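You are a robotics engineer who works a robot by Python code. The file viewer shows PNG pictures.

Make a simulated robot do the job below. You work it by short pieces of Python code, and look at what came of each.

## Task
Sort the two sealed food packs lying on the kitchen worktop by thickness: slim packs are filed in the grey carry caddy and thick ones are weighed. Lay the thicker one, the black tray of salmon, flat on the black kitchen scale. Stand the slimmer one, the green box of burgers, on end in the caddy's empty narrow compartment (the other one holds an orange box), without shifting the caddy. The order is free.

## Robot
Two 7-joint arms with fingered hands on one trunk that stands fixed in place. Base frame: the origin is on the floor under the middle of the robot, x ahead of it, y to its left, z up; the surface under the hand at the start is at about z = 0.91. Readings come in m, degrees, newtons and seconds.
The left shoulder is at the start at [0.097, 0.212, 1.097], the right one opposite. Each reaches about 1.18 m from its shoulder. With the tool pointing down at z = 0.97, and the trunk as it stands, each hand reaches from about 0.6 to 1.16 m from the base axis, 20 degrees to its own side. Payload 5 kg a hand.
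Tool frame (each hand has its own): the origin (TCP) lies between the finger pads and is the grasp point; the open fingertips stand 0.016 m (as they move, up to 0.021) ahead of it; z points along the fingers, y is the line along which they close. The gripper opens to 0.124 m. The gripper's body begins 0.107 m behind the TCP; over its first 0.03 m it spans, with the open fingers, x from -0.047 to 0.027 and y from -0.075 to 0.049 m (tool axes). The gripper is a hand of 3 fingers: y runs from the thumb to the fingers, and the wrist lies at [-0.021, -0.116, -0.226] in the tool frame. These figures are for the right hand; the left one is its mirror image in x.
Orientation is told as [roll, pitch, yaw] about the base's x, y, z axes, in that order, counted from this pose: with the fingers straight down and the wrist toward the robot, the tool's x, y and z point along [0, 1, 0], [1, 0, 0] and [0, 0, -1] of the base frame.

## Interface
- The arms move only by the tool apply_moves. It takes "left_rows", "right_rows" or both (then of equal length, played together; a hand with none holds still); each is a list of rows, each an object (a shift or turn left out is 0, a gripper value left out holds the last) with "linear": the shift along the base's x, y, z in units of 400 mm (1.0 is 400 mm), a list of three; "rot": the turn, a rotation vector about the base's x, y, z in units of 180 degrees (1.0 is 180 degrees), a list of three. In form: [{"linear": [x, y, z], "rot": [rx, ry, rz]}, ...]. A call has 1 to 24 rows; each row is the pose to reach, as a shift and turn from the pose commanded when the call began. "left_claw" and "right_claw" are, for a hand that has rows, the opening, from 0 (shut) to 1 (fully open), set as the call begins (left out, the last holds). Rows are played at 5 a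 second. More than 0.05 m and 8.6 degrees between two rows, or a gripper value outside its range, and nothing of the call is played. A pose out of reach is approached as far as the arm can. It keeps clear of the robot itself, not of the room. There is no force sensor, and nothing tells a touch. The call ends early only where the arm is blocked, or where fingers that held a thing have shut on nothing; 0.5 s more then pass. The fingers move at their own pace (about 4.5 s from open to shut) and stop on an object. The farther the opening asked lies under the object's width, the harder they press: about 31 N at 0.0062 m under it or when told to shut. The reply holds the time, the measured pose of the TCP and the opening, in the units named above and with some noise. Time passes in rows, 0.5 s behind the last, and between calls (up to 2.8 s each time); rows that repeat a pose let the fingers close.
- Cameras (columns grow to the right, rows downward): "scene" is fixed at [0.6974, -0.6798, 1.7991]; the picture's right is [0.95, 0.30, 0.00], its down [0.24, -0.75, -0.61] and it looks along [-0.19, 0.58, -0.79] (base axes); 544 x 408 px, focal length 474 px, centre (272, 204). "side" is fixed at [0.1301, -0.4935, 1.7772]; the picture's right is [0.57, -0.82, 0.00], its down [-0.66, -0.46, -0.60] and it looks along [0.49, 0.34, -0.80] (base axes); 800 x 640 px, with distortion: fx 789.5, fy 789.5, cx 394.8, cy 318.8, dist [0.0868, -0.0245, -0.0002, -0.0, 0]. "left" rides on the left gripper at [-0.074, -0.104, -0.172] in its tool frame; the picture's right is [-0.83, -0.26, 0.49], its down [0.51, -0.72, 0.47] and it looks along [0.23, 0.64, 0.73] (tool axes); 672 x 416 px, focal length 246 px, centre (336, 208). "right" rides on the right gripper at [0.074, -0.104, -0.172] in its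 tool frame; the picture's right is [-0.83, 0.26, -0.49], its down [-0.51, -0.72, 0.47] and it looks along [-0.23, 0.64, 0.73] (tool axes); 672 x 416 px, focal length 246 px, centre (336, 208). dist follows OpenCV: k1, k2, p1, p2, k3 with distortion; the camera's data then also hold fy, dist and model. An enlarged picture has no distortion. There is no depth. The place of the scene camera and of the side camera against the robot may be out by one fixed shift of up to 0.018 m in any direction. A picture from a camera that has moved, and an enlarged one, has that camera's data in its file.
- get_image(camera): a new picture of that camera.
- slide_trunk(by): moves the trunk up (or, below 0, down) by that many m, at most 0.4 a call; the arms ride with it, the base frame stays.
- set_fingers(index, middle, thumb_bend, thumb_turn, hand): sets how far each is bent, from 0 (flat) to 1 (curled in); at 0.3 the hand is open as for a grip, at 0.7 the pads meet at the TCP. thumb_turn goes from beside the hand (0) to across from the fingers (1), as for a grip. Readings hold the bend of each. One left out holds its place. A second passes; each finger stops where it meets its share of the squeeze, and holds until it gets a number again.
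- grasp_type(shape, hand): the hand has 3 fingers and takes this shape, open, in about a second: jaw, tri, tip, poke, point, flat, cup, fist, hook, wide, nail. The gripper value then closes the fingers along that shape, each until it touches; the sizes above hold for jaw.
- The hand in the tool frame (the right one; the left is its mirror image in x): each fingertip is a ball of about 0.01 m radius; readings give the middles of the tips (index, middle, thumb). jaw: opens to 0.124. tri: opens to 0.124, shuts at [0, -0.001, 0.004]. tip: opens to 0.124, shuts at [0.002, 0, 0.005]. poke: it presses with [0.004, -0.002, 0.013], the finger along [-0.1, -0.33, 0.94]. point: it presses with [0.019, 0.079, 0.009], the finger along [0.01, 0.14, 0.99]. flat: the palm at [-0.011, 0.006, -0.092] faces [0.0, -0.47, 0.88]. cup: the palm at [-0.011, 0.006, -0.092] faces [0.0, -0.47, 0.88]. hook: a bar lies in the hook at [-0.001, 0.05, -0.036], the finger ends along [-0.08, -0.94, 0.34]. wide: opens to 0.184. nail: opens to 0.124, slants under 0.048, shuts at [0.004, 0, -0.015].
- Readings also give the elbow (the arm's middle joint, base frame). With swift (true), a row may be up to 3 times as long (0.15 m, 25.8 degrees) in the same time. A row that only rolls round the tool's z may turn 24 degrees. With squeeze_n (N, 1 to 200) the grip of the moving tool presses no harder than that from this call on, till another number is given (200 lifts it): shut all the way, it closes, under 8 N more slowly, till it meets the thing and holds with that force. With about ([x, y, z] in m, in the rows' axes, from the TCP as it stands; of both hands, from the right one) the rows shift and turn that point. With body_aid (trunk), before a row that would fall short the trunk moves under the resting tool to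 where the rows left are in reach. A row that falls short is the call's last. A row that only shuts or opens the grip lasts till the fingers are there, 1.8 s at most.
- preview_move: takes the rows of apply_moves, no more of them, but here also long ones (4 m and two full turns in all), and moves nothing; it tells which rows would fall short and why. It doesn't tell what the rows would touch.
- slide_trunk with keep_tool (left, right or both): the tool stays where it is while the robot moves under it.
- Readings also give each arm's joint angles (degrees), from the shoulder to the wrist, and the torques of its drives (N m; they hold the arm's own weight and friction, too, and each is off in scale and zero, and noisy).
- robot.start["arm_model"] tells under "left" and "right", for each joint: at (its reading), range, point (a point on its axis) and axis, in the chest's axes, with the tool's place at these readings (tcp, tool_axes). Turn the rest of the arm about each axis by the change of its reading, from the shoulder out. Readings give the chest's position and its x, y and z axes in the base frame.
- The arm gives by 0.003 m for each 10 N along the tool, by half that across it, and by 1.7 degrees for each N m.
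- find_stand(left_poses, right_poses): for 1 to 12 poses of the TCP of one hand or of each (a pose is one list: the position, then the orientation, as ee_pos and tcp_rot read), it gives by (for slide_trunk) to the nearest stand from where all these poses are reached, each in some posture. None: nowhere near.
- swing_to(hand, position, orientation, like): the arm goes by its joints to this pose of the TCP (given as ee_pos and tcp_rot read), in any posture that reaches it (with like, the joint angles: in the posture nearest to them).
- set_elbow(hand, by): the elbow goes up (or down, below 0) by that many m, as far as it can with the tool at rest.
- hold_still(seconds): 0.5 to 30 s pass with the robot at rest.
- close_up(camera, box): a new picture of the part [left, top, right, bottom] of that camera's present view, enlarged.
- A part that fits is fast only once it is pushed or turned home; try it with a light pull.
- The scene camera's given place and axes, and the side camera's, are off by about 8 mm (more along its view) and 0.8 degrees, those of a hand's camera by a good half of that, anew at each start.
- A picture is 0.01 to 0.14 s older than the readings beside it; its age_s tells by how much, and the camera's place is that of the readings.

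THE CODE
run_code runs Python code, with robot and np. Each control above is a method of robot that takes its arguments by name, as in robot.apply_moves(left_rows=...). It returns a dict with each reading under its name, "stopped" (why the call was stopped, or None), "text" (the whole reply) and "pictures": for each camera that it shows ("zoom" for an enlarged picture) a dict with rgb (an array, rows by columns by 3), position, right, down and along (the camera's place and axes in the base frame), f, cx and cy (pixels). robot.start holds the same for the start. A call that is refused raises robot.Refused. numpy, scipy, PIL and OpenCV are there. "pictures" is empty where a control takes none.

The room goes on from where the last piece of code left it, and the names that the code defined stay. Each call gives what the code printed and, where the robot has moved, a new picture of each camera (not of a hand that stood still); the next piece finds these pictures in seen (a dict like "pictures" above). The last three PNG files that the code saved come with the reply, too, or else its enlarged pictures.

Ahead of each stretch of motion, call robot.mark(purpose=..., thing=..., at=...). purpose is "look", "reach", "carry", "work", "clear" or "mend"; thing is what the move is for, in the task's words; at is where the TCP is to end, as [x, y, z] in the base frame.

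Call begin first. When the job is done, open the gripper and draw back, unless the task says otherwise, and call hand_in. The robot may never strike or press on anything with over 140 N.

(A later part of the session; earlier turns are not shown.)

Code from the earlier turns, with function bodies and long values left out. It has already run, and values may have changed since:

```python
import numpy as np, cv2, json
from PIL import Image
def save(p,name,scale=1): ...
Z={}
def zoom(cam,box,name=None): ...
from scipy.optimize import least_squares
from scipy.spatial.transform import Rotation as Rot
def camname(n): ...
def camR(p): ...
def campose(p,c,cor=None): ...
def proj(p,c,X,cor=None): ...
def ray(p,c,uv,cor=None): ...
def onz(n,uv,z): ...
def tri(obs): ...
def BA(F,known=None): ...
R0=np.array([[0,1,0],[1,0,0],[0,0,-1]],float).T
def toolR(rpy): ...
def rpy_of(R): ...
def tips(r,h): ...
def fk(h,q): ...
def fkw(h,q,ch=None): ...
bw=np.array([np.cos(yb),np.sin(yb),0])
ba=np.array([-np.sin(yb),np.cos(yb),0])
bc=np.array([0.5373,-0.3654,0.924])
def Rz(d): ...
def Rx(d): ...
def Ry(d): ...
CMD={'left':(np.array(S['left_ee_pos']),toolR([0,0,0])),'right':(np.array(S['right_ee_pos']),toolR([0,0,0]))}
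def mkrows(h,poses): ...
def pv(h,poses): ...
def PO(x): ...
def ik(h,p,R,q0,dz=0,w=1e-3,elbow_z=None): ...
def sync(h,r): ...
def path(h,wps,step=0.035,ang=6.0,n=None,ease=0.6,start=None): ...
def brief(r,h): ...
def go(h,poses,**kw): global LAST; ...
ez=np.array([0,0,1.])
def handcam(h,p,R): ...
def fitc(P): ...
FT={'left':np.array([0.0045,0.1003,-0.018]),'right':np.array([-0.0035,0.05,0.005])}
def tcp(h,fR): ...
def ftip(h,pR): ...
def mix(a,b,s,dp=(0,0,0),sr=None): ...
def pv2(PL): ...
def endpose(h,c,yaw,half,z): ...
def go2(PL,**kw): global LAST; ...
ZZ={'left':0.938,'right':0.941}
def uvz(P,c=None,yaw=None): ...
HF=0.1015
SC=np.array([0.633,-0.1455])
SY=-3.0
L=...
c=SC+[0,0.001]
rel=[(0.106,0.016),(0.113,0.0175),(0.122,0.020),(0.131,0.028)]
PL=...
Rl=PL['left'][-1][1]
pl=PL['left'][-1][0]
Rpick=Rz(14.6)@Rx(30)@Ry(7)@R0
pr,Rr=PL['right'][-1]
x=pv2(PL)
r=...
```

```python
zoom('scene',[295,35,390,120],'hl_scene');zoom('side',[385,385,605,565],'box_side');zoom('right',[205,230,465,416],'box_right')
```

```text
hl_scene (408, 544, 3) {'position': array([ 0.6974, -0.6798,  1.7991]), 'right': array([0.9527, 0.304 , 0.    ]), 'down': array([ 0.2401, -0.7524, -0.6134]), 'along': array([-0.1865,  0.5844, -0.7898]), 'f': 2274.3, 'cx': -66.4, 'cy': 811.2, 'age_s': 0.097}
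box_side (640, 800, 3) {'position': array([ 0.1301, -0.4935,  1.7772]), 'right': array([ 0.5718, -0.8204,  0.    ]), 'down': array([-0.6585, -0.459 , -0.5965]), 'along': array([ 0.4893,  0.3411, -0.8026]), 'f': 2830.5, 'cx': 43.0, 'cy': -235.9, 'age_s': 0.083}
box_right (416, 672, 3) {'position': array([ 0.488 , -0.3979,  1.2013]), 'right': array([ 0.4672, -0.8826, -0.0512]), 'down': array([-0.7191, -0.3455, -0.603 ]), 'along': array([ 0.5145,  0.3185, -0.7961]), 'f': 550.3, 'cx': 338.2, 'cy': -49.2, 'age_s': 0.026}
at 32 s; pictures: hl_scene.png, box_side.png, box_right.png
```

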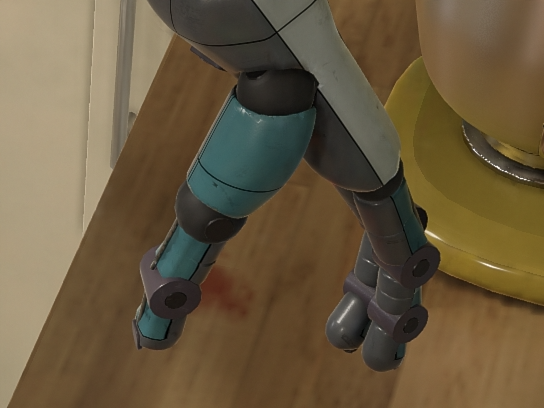

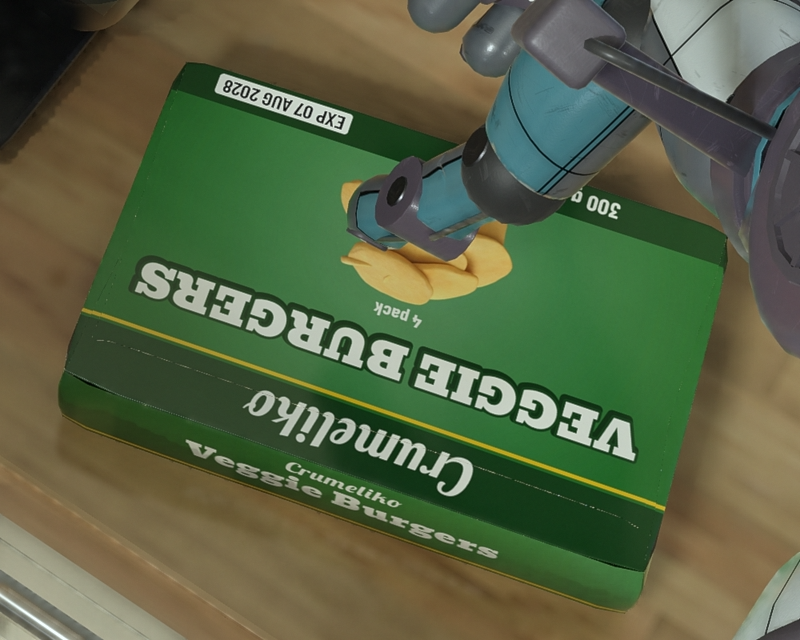

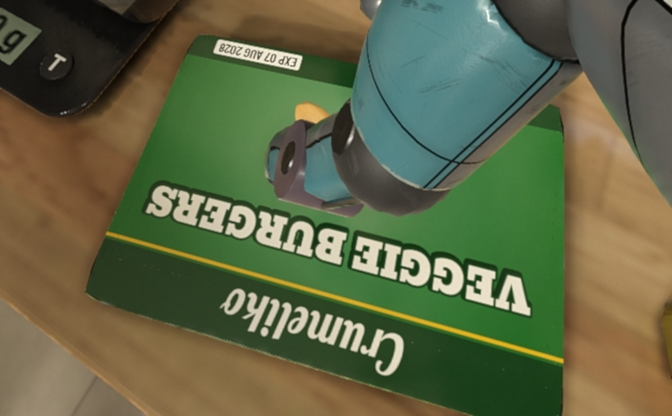

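```python
pR=np.array(r['right_ee_pos']);RR=toolR(r['right_tcp_rot'])
def ontool(n,uv,x,p,R):
    t,d=ray(Z[n],camname(n),uv);t=R.T@(t-p);d=R.T@d;return t+d*(x-t[0])/d[0]
print('IP',ontool('h_right',(246,251),0.012,pR,RR),ontool('h_side',(182,489),0.012,pR,RR),'MCP',ontool('h_right',(344,200),0.014,pR,RR))
print('tips proj',proj(Z['h_side'],'side',tips(r,'right')))
print([onz('box_right',uv,0.941) for uv in [(196,35),(85,292),(562,108),(106,234),(563,361),(302,56)]])
print(tri({'box_right':(302,56),'box_side':(353,115),'box_scene':(386,165)}))
FT['right']=np.array([-0.004,0.101,-0.0185])
AG=-0.028
fg=bc*[1,1,0]+AG*ba+(0.060+0.010)*bw+0.9275*ez
pgb=fg-Rpick@FT['right'];print(pgb)
B0=np.array([bw,ba,ez]).T
for nm,tp in dict(index=[0.009,0.101,-0.0186],middle=[-0.016,0.101,-0.018],thumb=[0,-0.033,0.004],thumb_open=[0,-0.103,-0.02],th03=[0,-0.072,0.003]).items(): print(nm,B0.T@(pgb+Rpick@tp-bc*[1,1,0]))
B1=np.array([[0,1,0],[0,0,-1],[-1,0,0]],float).T
M=B1@B0.T;print(np.linalg.det(M),np.degrees(Rot.from_matrix(M).magnitude()))
def hand_for_box(c,B): 
    M=B@B0.T;return (np.array(c)+M@(pgb-bc),M@Rpick)
seqR=[(pgb,Rpick),(pgb+0.06*ez,Rpick),hand_for_box([0.62,-0.36,1.12],mix((bc,B0),(bc,B1),0.6)[1]),hand_for_box([0.72,-0.35,1.15],B1),hand_for_box([0.815,-0.34,1.14],B1),hand_for_box([0.825,-0.34,1.005],B1)]
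pv('right',seqR)
q=np.array(r['right_joint angles'])
for p,R in seqR:
    q,e,er_,pts=ik('right',p,R,q);print(p,rpy_of(R).round(0),q.round(0),round(e,3),'elb',pts[3].round(2),'wr',pts[5].round(3),'cam',(p+R@[0.074,-0.104,-0.172]).round(3))
```

```text
IP [ 0.012  -0.0423 -0.0056] [ 0.012  -0.0452 -0.0157] MCP [ 0.014  -0.0432 -0.0428]
tips proj [[241.2671 249.8959]
 [315.9404 303.8564]
 [172.2117 527.2146]]
[array([ 0.5729, -0.2557,  0.941 ]), array([ 0.4563, -0.2865,  0.941 ]), array([ 0.62  , -0.4378,  0.941 ]), array([ 0.4766, -0.2793,  0.941 ]), array([ 0.5239, -0.4626,  0.941 ]), array([ 0.5878, -0.3129,  0.941 ])]
[ 0.5871 -0.3158  0.9412]
[ 0.5113 -0.3944  0.9243]
index [ 0.07   -0.0168  0.9341]
middle [ 0.0699 -0.0381  0.9211]
thumb [-0.0657 -0.0215  0.9243]
thumb_open [-0.1323 -0.0377  0.9523]
th03 [-0.1043 -0.0244  0.9293]
1.0000000000000002 111.96037778214102
every row is in reach
right fingertips at the last pose, as now bent (base frame): [[0.829, -0.334, 1.014], [0.84, -0.335, 1.034], [0.824, -0.412, 1.026]]
[ 0.5113 -0.3944  0.9243] [30.  6. 18.] [ 18.  84. -26. 110. 109. -39.  -3.] 0.0 elb [ 0.07 -0.69  1.27] wr [ 0.461 -0.55   1.12 ] cam [ 0.439 -0.442  1.12 ]
[ 0.5113 -0.3944  0.9843] [30.  6. 18.] [ 19.  90. -25. 113. 114. -39.  -2.] 0.0 elb [ 0.07 -0.69  1.33] wr [ 0.461 -0.55   1.18 ] cam [ 0.439 -0.442  1.18 ]
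[ 0.6131 -0.3974  1.1285] [-24.  -9.  58.] [ 32.  86. -17. 121.  88. -41. -33.] 0.0 elb [ 0.08 -0.69  1.31] wr [ 0.472 -0.484  1.322] cam [ 0.431 -0.428  1.237]
[ 0.7197 -0.3825  1.1715] [-60.   3.  84.] [ 43.  73. -22. 115.  82. -38. -78.] 0.0 elb [ 0.14 -0.66  1.22] wr [ 0.524 -0.47   1.309] cam [ 0.524 -0.465  1.199]
[ 0.8147 -0.3725  1.1615] [-60.   3.  84.] [ 56.  59. -29. 102.  79. -46. -84.] 0.0 elb [ 0.23 -0.61  1.16] wr [ 0.619 -0.46   1.299] cam [ 0.619 -0.455  1.189]
[ 0.8247 -0.3725  1.0265] [-60.   3.  84.] [ 47.  56. -31.  96.  80. -36. -94.] 0.0 elb [ 0.21 -0.6   1.12] wr [ 0.629 -0.46   1.164] cam [ 0.629 -0.455  1.054]
at 32 s; pictures: scene, side
```

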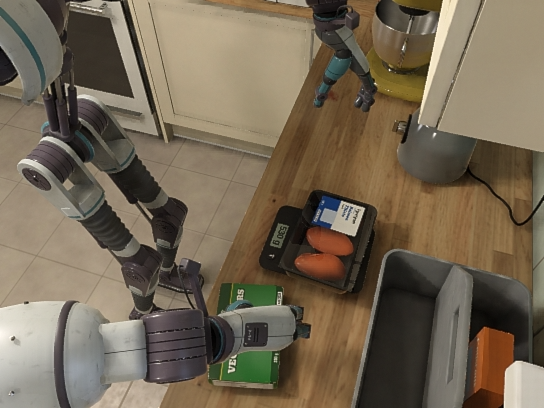

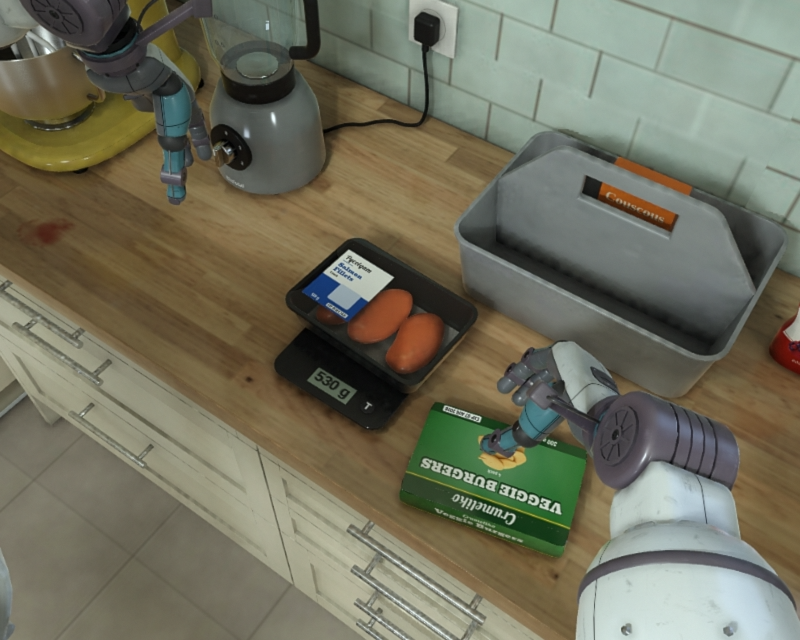

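```python
robot.mark(purpose='reach',thing='green box of burgers',at=[float(a) for a in pgb])
r=robot.grasp_type(shape='wide',hand='right');brief(r,'right')
CMD['right']=(np.array(r['right_ee_pos']),CMD['right'][1])
pgb2=pgb+0.001*bw+0.0005*ez
ps=path('right',[(pgb2+0.02*bw+0.04*ez,Rpick),(pgb2+0.011*bw+0.007*ez,Rpick),(pgb2,Rpick)],step=0.022,ease=0.7)
r=go('right',ps)
def boxf(P): return (np.atleast_2d(P)-bc*[1,1,0])@B0
print(boxf(tips(r,'right')))
zoom('side',[385,380,625,580],'b_side');zoom('scene',[180,270,340,408],'b_scene')
```

```text
stopped: None t 33.1
  ee_pos [0.5658, -0.3519, 1.0081]
  tcp_rot [32.4, 5.1, 13.0]
  opening 0.1768
  bend [0.16, 0.18, 0.0, 1.0]
  fingertips [[0.0084, 0.0999, -0.0182], [-0.0165, 0.0985, -0.0161], [-0.0012, -0.1017, -0.0167]]
  joint angles [29.2, 78.4, -24.4, 112.7, 98.5, -46.7, 16.7]
  joint torques [16.62, 31.31, 15.62, 3.05, 0.71, 1.34, 0.17]
  elbow [0.0912, -0.6773, 1.244]
stopped: None t 35.2
  ee_pos [0.512, -0.3912, 0.9273]
  tcp_rot [30.3, 6.2, 18.0]
  opening 0.1834
  bend [0.15, 0.16, 0.0, 1.0]
  fingertips [[0.0074, 0.1008, -0.0185], [-0.016, 0.101, -0.0191], [-0.0012, -0.1027, -0.0191]]
  joint angles [16.9, 83.5, -24.8, 110.1, 108.6, -38.9, -2.3]
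  joint torques [14.12, 32.52, 15.55, 2.5, 1.03, 0.93, 0.1]
  elbow [0.0704, -0.6838, 1.2742]
  aimed [ 0.5122 -0.3942  0.9248] [30.186   6.0584 18.1131]
[[ 0.0713 -0.0155  0.936 ]
 [ 0.0715 -0.036   0.9248]
 [-0.1306 -0.0352  0.9542]]
b_side (640, 800, 3) {'position': array([ 0.1301, -0.4935,  1.7772]), 'right': array([ 0.5718, -0.8204,  0.    ]), 'down': array([-0.6585, -0.459 , -0.5965]), 'along': array([ 0.4893,  0.3411, -0.8026]), 'f': 2550.1, 'cx': 46.6, 'cy': -196.3, 'age_s': 0.079}
b_scene (408, 544, 3) {'position': array([ 0.6974, -0.6798,  1.7991]), 'right': array([0.9527, 0.304 , 0.    ]), 'down': array([ 0.2401, -0.7524, -0.6134]), 'along': array([-0.1865,  0.5844, -0.7898]), 'f': 1400.8, 'cx': 307.5, 'cy': -195.1, 'age_s': 0.094}
at 35 s; pictures: scene, right, side, b_side.png, b_scene.png
```

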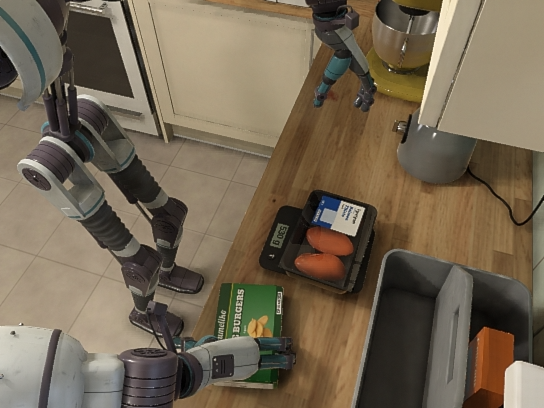

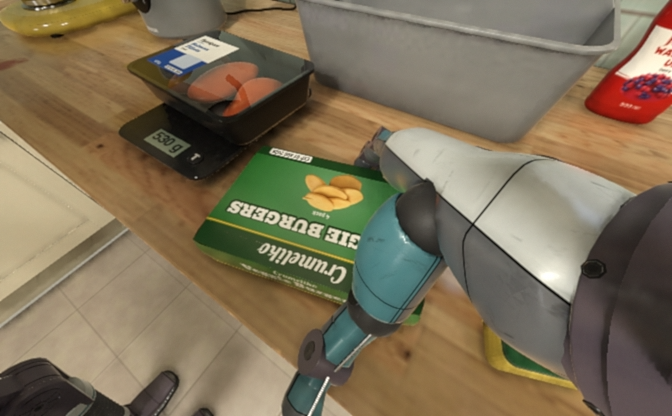

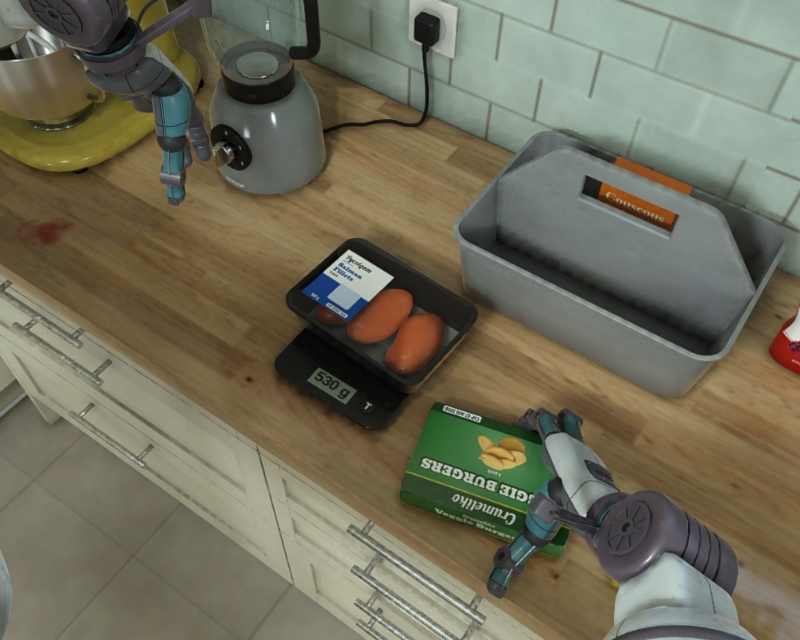

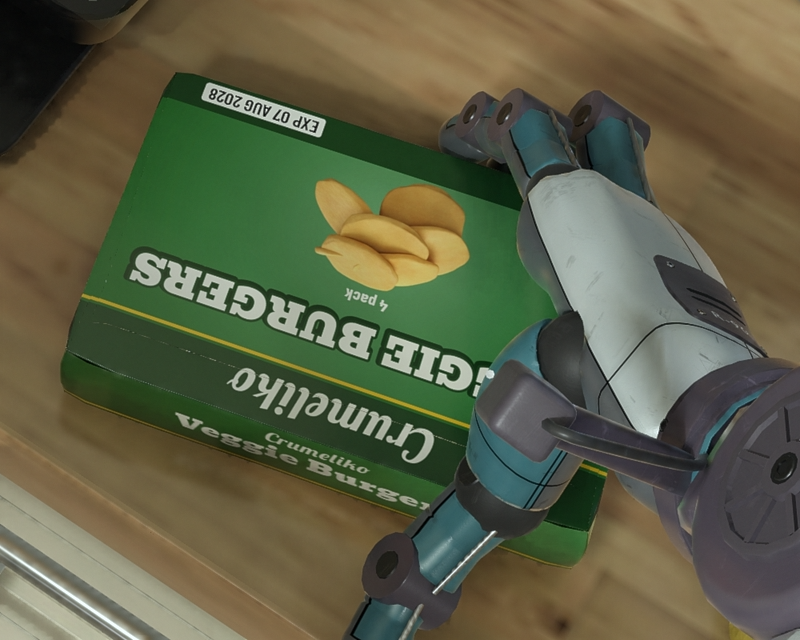

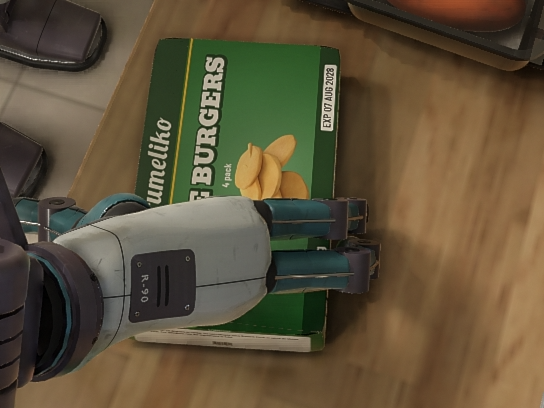

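```python
p0,Rc=CMD['right']
r=go('right',[(p0-0.0045*ez-0.001*bw,Rc)])
r=robot.set_fingers(thumb_bend=0.75,thumb_turn=1.0,hand='right');brief(r,'right')
print(boxf(tips(r,'right')))
zoom('side',[385,380,625,580],'b_side');zoom('right',[180,110,460,380],'b_right')
```

```text
stopped: None t 35.9
  ee_pos [0.511, -0.3911, 0.9233]
  tcp_rot [30.3, 5.6, 17.9]
  opening 0.1834
  bend [0.15, 0.16, 0.0, 1.0]
  fingertips [[0.0074, 0.1008, -0.0185], [-0.0152, 0.1021, -0.0193], [-0.0012, -0.1027, -0.0191]]
  joint angles [16.5, 83.5, -24.8, 110.0, 108.8, -38.1, -3.0]
  joint torques [12.23, 33.11, 13.83, 1.58, 0.78, 0.52, 0.13]
  elbow [0.068, -0.6835, 1.2749]
  aimed [ 0.5113 -0.3944  0.9203] [30.186   6.0584 18.1131]
stopped: None t 37.2
  ee_pos [0.5102, -0.3937, 0.9237]
  tcp_rot [30.1, 6.4, 18.1]
  opening 0.1308
  bend [0.09, 0.13, 0.04, 1.0]
  fingertips [[0.0089, 0.1091, -0.0252], [-0.0149, 0.107, -0.0206], [0.0038, -0.033, 0.0082]]
  joint angles [17.0, 83.3, -24.9, 109.9, 108.3, -39.3, -2.4]
  joint torques [13.65, 30.85, 14.04, 1.8, 0.6, 1.37, -0.03]
  elbow [0.0684, -0.6858, 1.2709]
[[ 0.0781 -0.0187  0.9376]
 [ 0.0753 -0.0372  0.9221]
 [-0.0671 -0.0152  0.9222]]
b_side (640, 800, 3) {'position': array([ 0.1301, -0.4935,  1.7772]), 'right': array([ 0.5718, -0.8204,  0.    ]), 'down': array([-0.6585, -0.459 , -0.5965]), 'along': array([ 0.4893,  0.3411, -0.8026]), 'f': 2550.1, 'cx': 46.6, 'cy': -196.3, 'age_s': 0.077}
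b_right (416, 672, 3) {'position': array([ 0.4395, -0.4393,  1.1194]), 'right': array([ 0.5496, -0.8352, -0.0201]), 'down': array([-0.6881, -0.4389, -0.5778]), 'along': array([ 0.4737,  0.3314, -0.8159]), 'f': 379.1, 'cx': 360.7, 'cy': 151.0, 'age_s': 0.053}
at 37 s; pictures: scene, right, side, b_side.png, b_right.png
```

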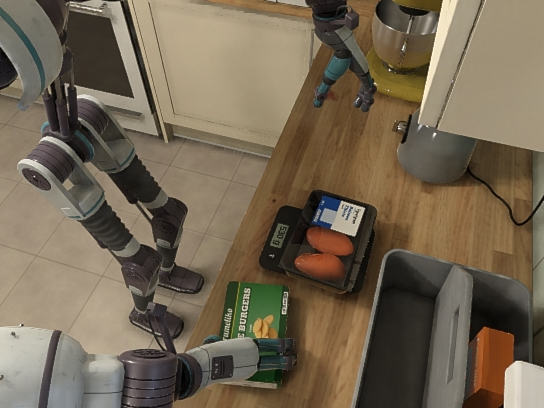

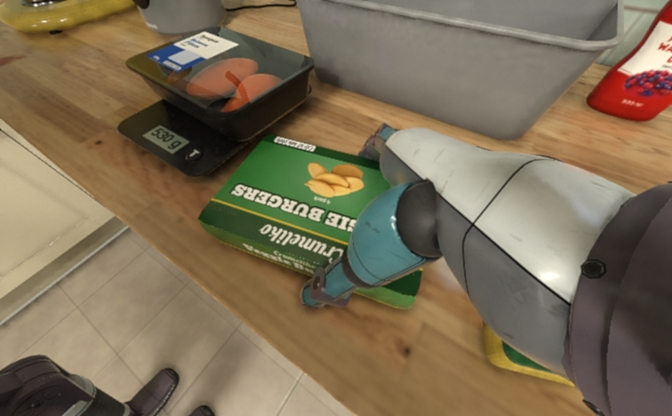

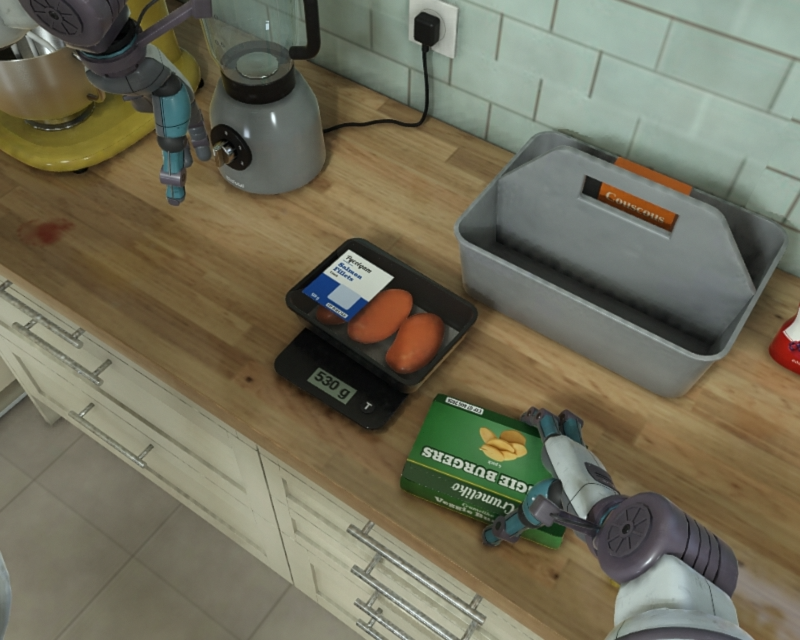

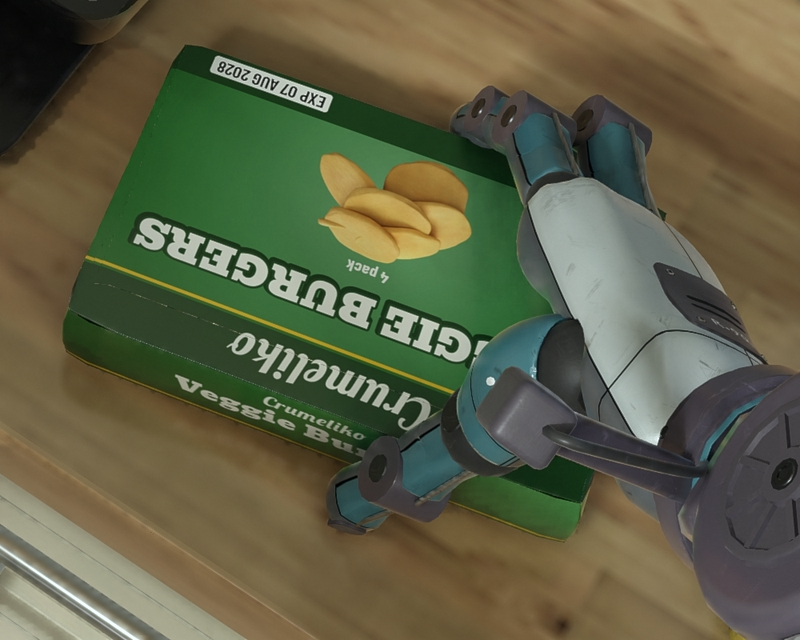

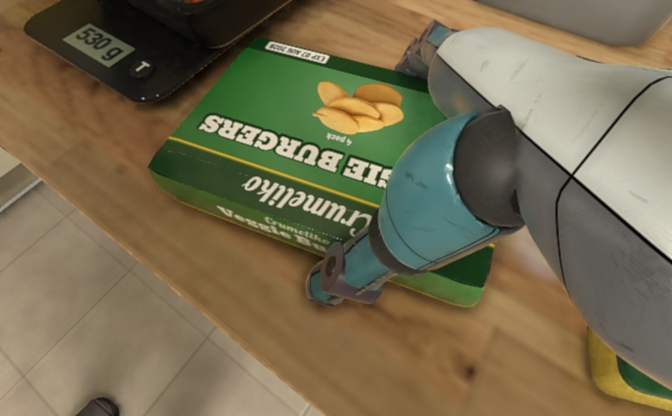

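```python
robot.mark(purpose='carry',thing='green box of burgers',at=[0.825,-0.372,1.027])
p0,Rc=CMD['right']
r=go('right',[(p0+dz*ez,Rc) for dz in (0.004,0.011,0.020,0.028,0.033)])
print(boxf(tips(r,'right')))
zoom('side',[385,365,625,565],'b_side');zoom('right',[180,110,460,380],'b_right');zoom('scene',[180,260,340,398],'b_scene')
```

```text
stopped: None t 38.6
  ee_pos [0.5114, -0.3932, 0.9555]
  tcp_rot [30.2, 6.3, 18.0]
  opening 0.1295
  bend [0.08, 0.12, 0.0, 1.0]
  fingertips [[0.009, 0.1104, -0.0262], [-0.0151, 0.1082, -0.0218], [0.0032, -0.03, 0.0084]]
  joint angles [17.0, 86.5, -23.6, 111.9, 110.6, -39.1, -1.2]
  joint torques [15.06, 33.93, 17.22, 1.81, 1.35, 1.39, 0.19]
  elbow [0.0688, -0.6871, 1.2974]
  aimed [ 0.5113 -0.3944  0.9533] [30.186   6.0584 18.1131]
[[ 0.0808 -0.0191  0.9704]
 [ 0.0779 -0.0379  0.9548]
 [-0.0629 -0.0152  0.9532]]
b_side (640, 800, 3) {'position': array([ 0.1301, -0.4935,  1.7772]), 'right': array([ 0.5718, -0.8204,  0.    ]), 'down': array([-0.6585, -0.459 , -0.5965]), 'along': array([ 0.4893,  0.3411, -0.8026]), 'f': 2547.0, 'cx': 47.1, 'cy': -148.2, 'age_s': 0.075}
b_right (416, 672, 3) {'position': array([ 0.4393, -0.4389,  1.1511]), 'right': array([ 0.5468, -0.8371, -0.0199]), 'down': array([-0.6897, -0.4368, -0.5776]), 'along': array([ 0.4747,  0.3295, -0.8161]), 'f': 379.1, 'cx': 360.7, 'cy': 151.0, 'age_s': 0.051}
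b_scene (408, 544, 3) {'position': array([ 0.6974, -0.6798,  1.7991]), 'right': array([0.9527, 0.304 , 0.    ]), 'down': array([ 0.2401, -0.7524, -0.6134]), 'along': array([-0.1865,  0.5844, -0.7898]), 'f': 1400.8, 'cx': 307.5, 'cy': -165.6, 'age_s': 0.089}
at 39 s; pictures: scene, right, side, b_side.png, b_right.png, b_scene.png
```

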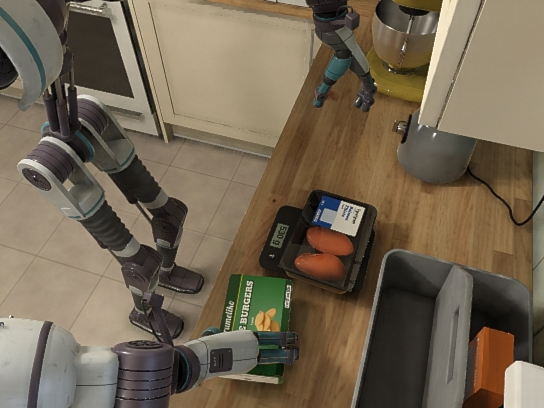

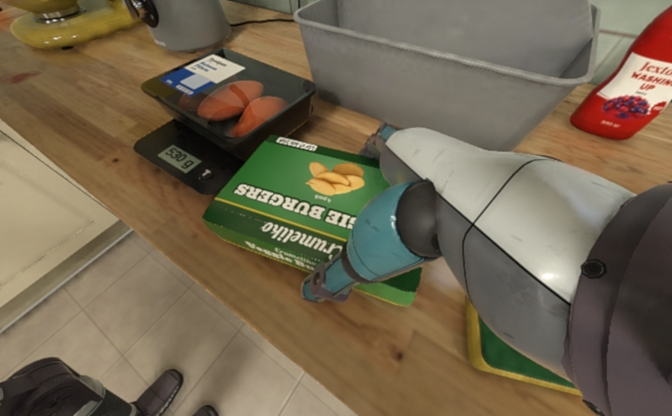

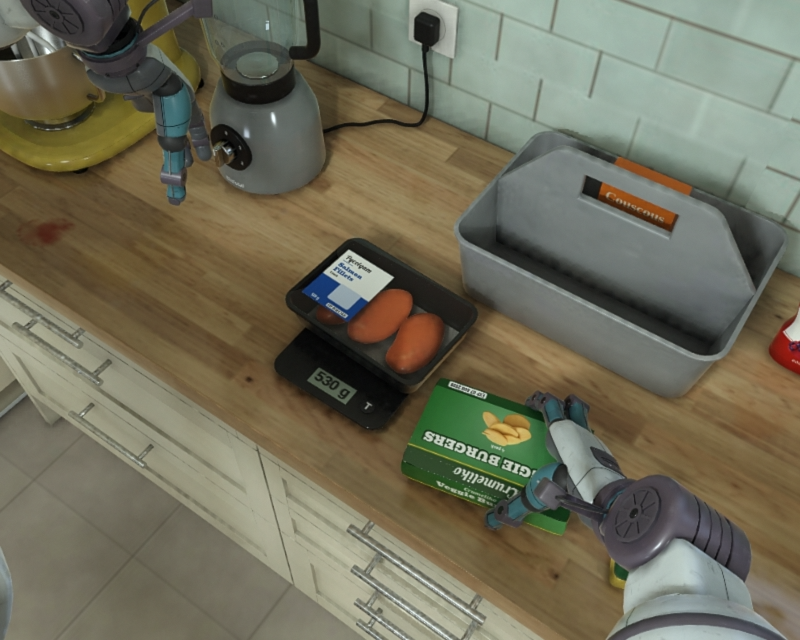

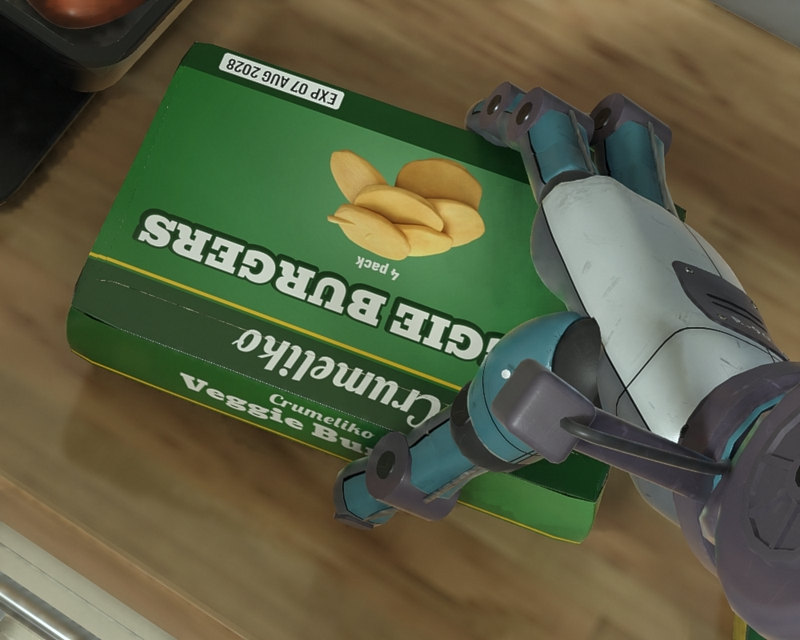

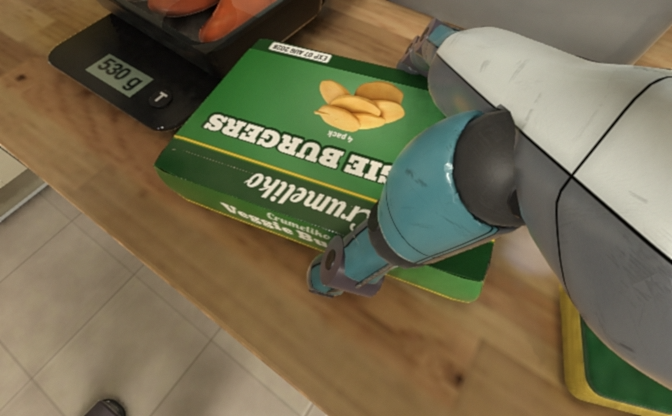

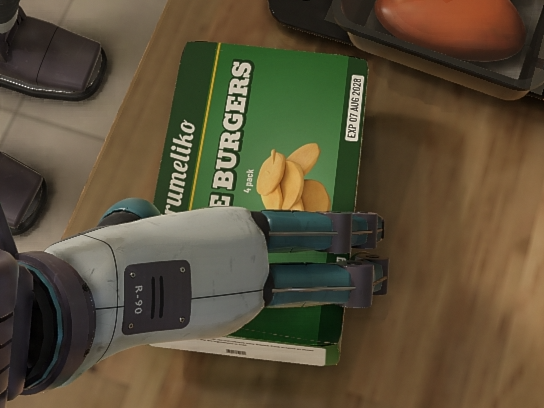

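```python
RES=0.0004;HT=0.017
gw=np.arange(-0.064,0.064,RES);ga=np.arange(-0.097,0.097,RES)
GW,GA=np.meshgrid(gw,ga,indexing='ij');GP=np.stack([GW.ravel(),GA.ravel(),np.full(GW.size,HT)],1)
def rect(n,c,B):
    uv=proj(Z[n],camname(n),c+GP@B.T).astype(np.float32)-0.5
    return cv2.remap(np.asarray(Z[n]['rgb']).astype(np.uint8),uv[:,0].reshape(GW.shape),uv[:,1].reshape(GW.shape),cv2.INTER_LINEAR)
TEX=rect('box_side',bc,B0)
def fitbox(names,c,B,iters=4):
    g0=cv2.GaussianBlur(cv2.cvtColor(TEX,cv2.COLOR_RGB2GRAY),(0,0),1.0)
    for it in range(iters):
        obs=[];sr=[45,20,8,5,5,5][it];hs=22
        for n in names:
            g=cv2.copyMakeBorder(cv2.GaussianBlur(cv2.cvtColor(rect(n,c,B),cv2.COLOR_RGB2GRAY),(0,0),0.7),sr,sr,sr,sr,cv2.BORDER_REPLICATE)
            for i in range(34,len(gw)-30,18):
                for j in range(36,len(ga)-34,24):
                    t=g0[i-hs:i+hs+1,j-hs:j+hs+1]
                    gx=np.diff(t.astype(float),axis=0)[:,:-1].ravel();gy=np.diff(t.astype(float),axis=1)[:-1].ravel()
                    if np.linalg.eigvalsh(np.cov([gx,gy]))[0]<40: continue
                    m=cv2.matchTemplate(g[i-hs:i+hs+1+2*sr,j-hs:j+hs+1+2*sr],t,cv2.TM_CCOEFF_NORMED)
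                    a,b=np.unravel_index(m.argmax(),m.shape)
                    if m.max()<0.85 or a in(0,2*sr) or b in (0,2*sr): continue
                    da=0.5*(m[a-1,b]-m[a+1,b])/(m[a-1,b]-2*m[a,b]+m[a+1,b]);db=0.5*(m[a,b-1]-m[a,b+1])/(m[a,b-1]-2*m[a,b]+m[a,b+1])
                    X=np.array([gw[i],ga[j],HT]);Xs=X+np.array([a-sr+da,b-sr+db,0])*RES
                    obs.append((n,X,proj(Z[n],camname(n),c+B@Xs)[0]))
        ns=[n for n in names if sum(o[0]==n for o in obs)>=4]
        D={n:(np.array([o[1] for o in obs if o[0]==n]),np.array([o[2] for o in obs if o[0]==n])) for n in ns}
        def res(x):
            Bn=Rot.from_rotvec(x[3:6]).as_matrix()@B;out=[]
            for k,n in enumerate(ns):
                off=x[6+3*k:9+3*k]
                out+=[(proj(Z[n],camname(n),c+x[:3]+off+D[n][0]@Bn.T)-D[n][1]).ravel(),off/0.004]
            return np.concatenate(out)
        o=least_squares(res,np.zeros(6+3*len(ns)),loss='soft_l1',x_scale=0.01)
        c=c+o.x[:3];B=Rot.from_rotvec(o.x[3:6]).as_matrix()@B
    print({n:len(D[n][0]) for n in ns},'med res',np.median(np.abs(o.fun)).round(2),'offs',o.x[6:])
    return c,B
c1,Bm=fitbox(['b_side','b_right','b_scene'],bc+0.01*bw+0.03*ez,Rz(-4)@B0)
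print(c1,np.degrees(Rot.from_matrix(B0.T@Bm).as_rotvec()))
for n in ['b_side','b_right','b_scene']:
    cc,BB=fitbox([n],c1,Bm);print(n,cc,np.degrees(Rot.from_matrix(B0.T@BB).as_rotvec()))
print('tips in box',(tips(r,'right')-c1)@Bm)
Image.fromarray(np.vstack([np.hstack([TEX,rect('b_side',c1,Bm)]),np.hstack([rect('b_right',c1,Bm),rect('b_scene',c1,Bm)])])).save('rect.png')
```

```text
{'b_scene': 31} med res 0.06 offs [-0. -0. -0.]
[ 0.5478 -0.3521  0.9392] [ 0.0806  0.0637 -2.8469]
{'b_side': 62} med res 0.05 offs [ 0.  0. -0.]
b_side [ 0.551  -0.3586  0.9532] [-1.3124  1.9198 -2.6109]
{'b_right': 57} med res 0.05 offs [0. 0. 0.]
b_right [ 0.55   -0.3545  0.9558] [-1.2035  0.9397 -2.4942]
{'b_scene': 50} med res 0.04 offs [ 0. -0.  0.]
b_scene [ 0.5477 -0.3518  0.9383] [ 0.1054 -0.3319 -3.0024]
tips in box [[ 0.0686 -0.0259  0.0313]
 [ 0.0667 -0.0448  0.0158]
 [-0.075  -0.0291  0.014 ]]
at 39 s; pictures: rect.png
```

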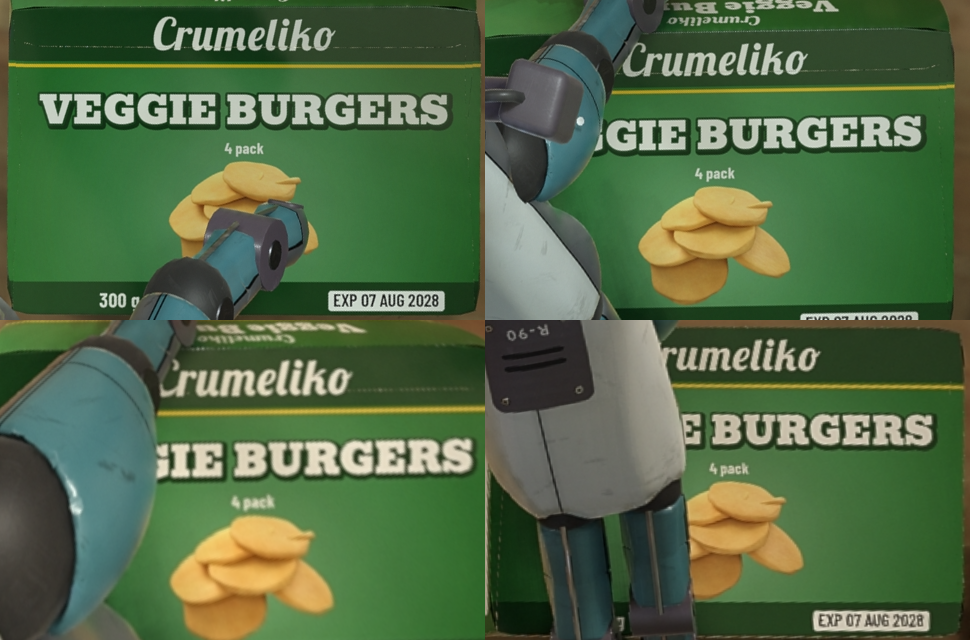

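```python
c1,Bm=fitbox(['b_side','b_right','b_scene'],np.array([0.5505,-0.357,0.954]),Rz(-2.6)@B0)
print(c1,np.degrees(Rot.from_matrix(B0.T@Bm).as_rotvec()));print('tips in box',(tips(r,'right')-c1)@Bm)
def grip_from(c,B):
    p,R=CMD['right'];return (B.T@(p-c),B.T@R)
G=grip_from(c1,Bm)
def hfb(cB): return (cB[0]+cB[1]@G[0],cB[1]@G[1])
def Bs(s): return mix((c1,Bm),(c1,B1),s)[1]
bp=path('right',[(np.array([0.565,-0.362,1.02]),Bs(0.13)),(np.array([0.635,-0.36,1.115]),Bs(0.62)),(np.array([0.735,-0.347,1.147]),Bs(0.96)),(np.array([0.814,-0.34,1.135]),B1)],start=(c1,Bm),n=22,step=0.03,ang=6,ease=0.6)
cor=np.array([[a*0.0605,b*0.093,c_*0.017] for a in(-1,1) for b in(-1,1) for c_ in(-1,1)])
ps=[hfb(x) for x in bp];prev=CMD['right'];ok=True
for (c_,B_),(p,R) in zip(bp,ps):
    K=c_+cor@B_.T;st=(np.linalg.norm(p-prev[0]),np.degrees(Rot.from_matrix(R@prev[1].T).magnitude()));prev=(p,R)
    print(np.round(st,3),'xmax %.3f ymax %.3f zmin %.3f'%(K[:,0].max(),K[:,1].max(),K[:,2].min()))
    if st[1]>8.5 or (K[:,0].max()>0.725 and K[:,2].min()<1.035) or (K[:,1].max()>-0.243 and K[:,2].min()<0.98): ok=False
x=pv('right',ps);print(ok)
if ok and 'every row' in x['text']:
    r=go('right',ps)
    zoom('side',[500,90,760,330],'b_side');zoom('right',[180,110,460,380],'b_right');zoom('scene',[350,220,544,390],'b_scene')
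```

```text
{'b_scene': 31} med res 0.06 offs [-0.  0. -0.]
[ 0.5478 -0.3521  0.9392] [ 0.0835  0.0626 -2.8474]
tips in box [[ 0.0686 -0.0259  0.0313]
 [ 0.0667 -0.0448  0.0158]
 [-0.075  -0.0291  0.014 ]]
[0.016 2.386] xmax 0.631 ymax -0.250 zmin 0.934
[0.021 3.152] xmax 0.637 ymax -0.251 zmin 0.949
[0.024 3.886] xmax 0.644 ymax -0.252 zmin 0.966
[0.021 4.617] xmax 0.653 ymax -0.253 zmin 0.978
[0.017 5.342] xmax 0.662 ymax -0.251 zmin 0.986
[0.017 5.986] xmax 0.671 ymax -0.250 zmin 0.991
[0.017 6.55 ] xmax 0.679 ymax -0.250 zmin 0.996
[0.017 7.013] xmax 0.686 ymax -0.250 zmin 1.000
[0.016 7.358] xmax 0.693 ymax -0.251 zmin 1.003
[0.016 7.57 ] xmax 0.699 ymax -0.254 zmin 1.006
[0.017 7.641] xmax 0.705 ymax -0.257 zmin 1.010
[0.017 7.567] xmax 0.710 ymax -0.261 zmin 1.014
[0.018 7.877] xmax 0.715 ymax -0.265 zmin 1.019
[0.02  8.527] xmax 0.721 ymax -0.270 zmin 1.026
[0.021 8.183] xmax 0.726 ymax -0.275 zmin 1.034
[0.021 6.999] xmax 0.734 ymax -0.278 zmin 1.042
[0.02  5.235] xmax 0.746 ymax -0.281 zmin 1.048
[0.02  3.191] xmax 0.760 ymax -0.282 zmin 1.051
[0.021 1.962] xmax 0.778 ymax -0.282 zmin 1.051
[0.022 1.381] xmax 0.798 ymax -0.281 zmin 1.048
[0.02  0.794] xmax 0.816 ymax -0.280 zmin 1.045
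[0.016 0.334] xmax 0.831 ymax -0.280 zmin 1.042
every row is in reach
right fingertips at the last pose, as now bent (base frame): [[0.784, -0.27, 1.163], [0.799, -0.272, 1.182], [0.801, -0.413, 1.166]]
False
at 39 s; pictures: scene, side
```

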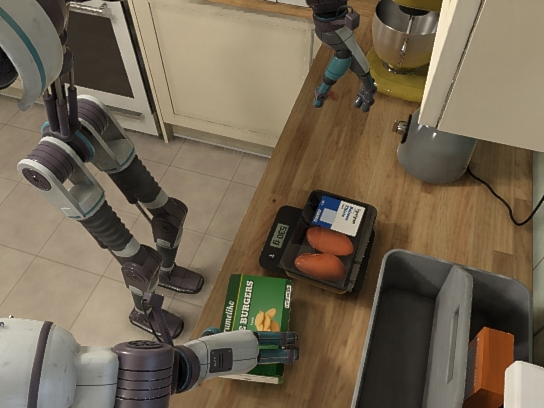

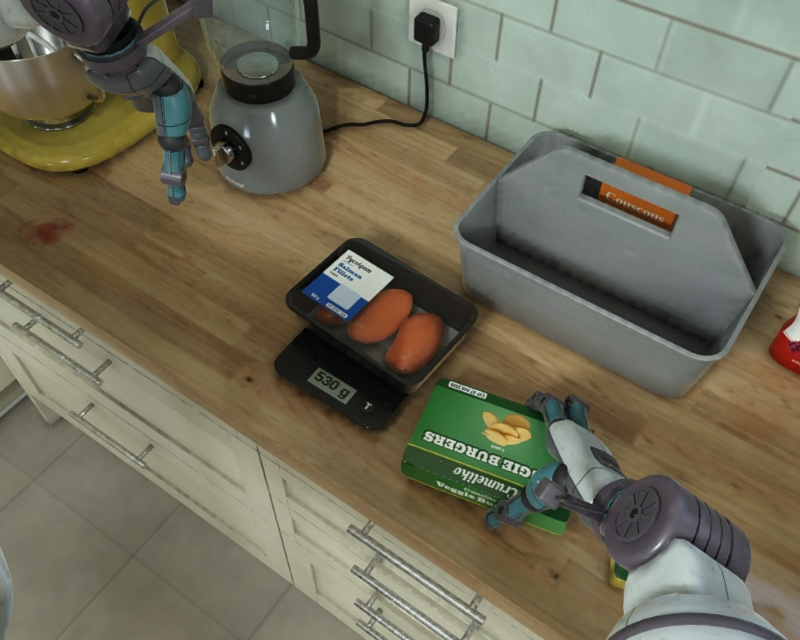

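```python
def fit2(names,c,B):
    out=[]
    for n in names:
        try:
            cc,BB=fitbox([n],c,B);out.append((cc,BB));print('  ',n,cc,'rot from guess (base)',np.degrees(Rot.from_matrix(BB@B.T).as_rotvec()))
        except Exception as e: print(n,'no fit',e)
    return np.mean([o[0] for o in out],0),Rot.from_matrix([o[1] for o in out]).mean().as_matrix()
c1,Bm=fit2(['b_side','b_right'],np.array([0.5505,-0.357,0.954]),Rz(-2.6)@B0)
print('tips in box',(tips(r,'right')-c1)@Bm)
G=grip_from(c1,Bm)
bp=path('right',[(np.array([0.563,-0.366,1.025]),Bs(0.16)),(np.array([0.63,-0.363,1.125]),Bs(0.62)),(np.array([0.735,-0.348,1.152]),Bs(0.94)),(np.array([0.814,-0.34,1.135]),B1)],start=(c1,Bm),n=24,step=0.03,ang=5.5,ease=0.6)
ps=[hfb(x) for x in bp];prev=CMD['right'];ok=True
for (c_,B_),(p,R) in zip(bp,ps):
    K=c_+cor@B_.T;st=(np.linalg.norm(p-prev[0]),np.degrees(Rot.from_matrix(R@prev[1].T).magnitude()));prev=(p,R)
    if st[1]>8.5 or (K[:,0].max()>0.725 and K[:,2].min()<1.035) or (K[:,1].max()>-0.243 and K[:,2].min()<0.98): ok=False;print(st,K.max(0),K.min(0))
x=pv('right',ps);print(ok)
if ok and 'every row' in x['text']:
    r=go('right',ps)
    zoom('side',[470,90,730,330],'b_side');zoom('right',[180,110,460,380],'b_right');zoom('scene',[350,220,544,390],'b_scene')
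    c2,B2=fit2(['b_side','b_right'],*bp[-1]);print('tips in box',(tips(r,'right')-c2)@B2)
```

```text
{'b_side': 62} med res 0.05 offs [-0.  0. -0.]
   b_side [ 0.551  -0.3586  0.9532] rot from guess (base) [-1.719   1.5659 -0.0113]
{'b_right': 57} med res 0.05 offs [ 0. -0.  0.]
   b_right [ 0.55   -0.3545  0.9558] rot from guess (base) [-1.3879  0.6373  0.1053]
tips in box [[ 0.0664 -0.0218  0.017 ]
 [ 0.0648 -0.0403  0.001 ]
 [-0.0768 -0.0239 -0.0038]]
every row is in reach
right fingertips at the last pose, as now bent (base frame): [[0.798, -0.272, 1.159], [0.814, -0.274, 1.177], [0.819, -0.415, 1.16]]
True
stopped: None t 44.4
  ee_pos [0.8161, -0.3853, 1.1635]
  tcp_rot [-59.3, 6.0, 85.4]
  opening 0.1296
  bend [0.08, 0.12, 0.0, 1.0]
  fingertips [[0.009, 0.1104, -0.0262], [-0.0152, 0.1079, -0.021], [0.0047, -0.0303, 0.0083]]
  joint angles [54.7, 56.9, -24.4, 100.1, 79.4, -51.5, -88.3]
  joint torques [29.46, 21.26, 16.6, 5.93, 0.89, 2.42, 0.34]
  elbow [0.2352, -0.6048, 1.1533]
  aimed [ 0.817  -0.3862  1.1638] [-59.165    6.1518  85.4459]
b_side (640, 800, 3) {'position': array([ 0.1301, -0.4935,  1.7772]), 'right': array([ 0.5718, -0.8204,  0.    ]), 'down': array([-0.6585, -0.459 , -0.5965]), 'along': array([ 0.4893,  0.3411, -0.8026]), 'f': 2121.2, 'cx': -144.2, 'cy': 609.7, 'age_s': 0.068}
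b_right (416, 672, 3) {'position': array([ 0.6244, -0.4693,  1.2004]), 'right': array([0.0284, 0.3594, 0.9327]), 'down': array([ 0.6056, -0.7485,  0.2699]), 'along': array([ 0.7952,  0.5572, -0.2389]), 'f': 379.1, 'cx': 360.7, 'cy': 151.0, 'age_s': 0.044}
b_scene (408, 544, 3) {'position': array([ 0.6974, -0.6798,  1.7991]), 'right': array([0.9527, 0.304 , 0.    ]), 'down': array([ 0.2401, -0.7524, -0.6134]), 'along': array([-0.1865,  0.5844, -0.7898]), 'f': 1137.1, 'cx': -108.8, 'cy': -38.4, 'age_s': 0.082}
{'b_side': 27} med res 0.03 offs [ 0. -0. -0.]
   b_side [ 0.8234 -0.3381  1.1251] rot from guess (base) [0.1968 3.4769 0.8813]
{'b_right': 57} med res 0.06 offs [-0. -0.  0.]
   b_right [ 0.8123 -0.3378  1.1359] rot from guess (base) [0.2583 2.7107 0.4657]
tips in box [[ 0.0652 -0.0257  0.0206]
 [ 0.0632 -0.0449  0.0049]
 [-0.0785 -0.0282  0.002 ]]
at 44 s; pictures: scene, right, side, b_side.png, b_right.png, b_scene.png
```

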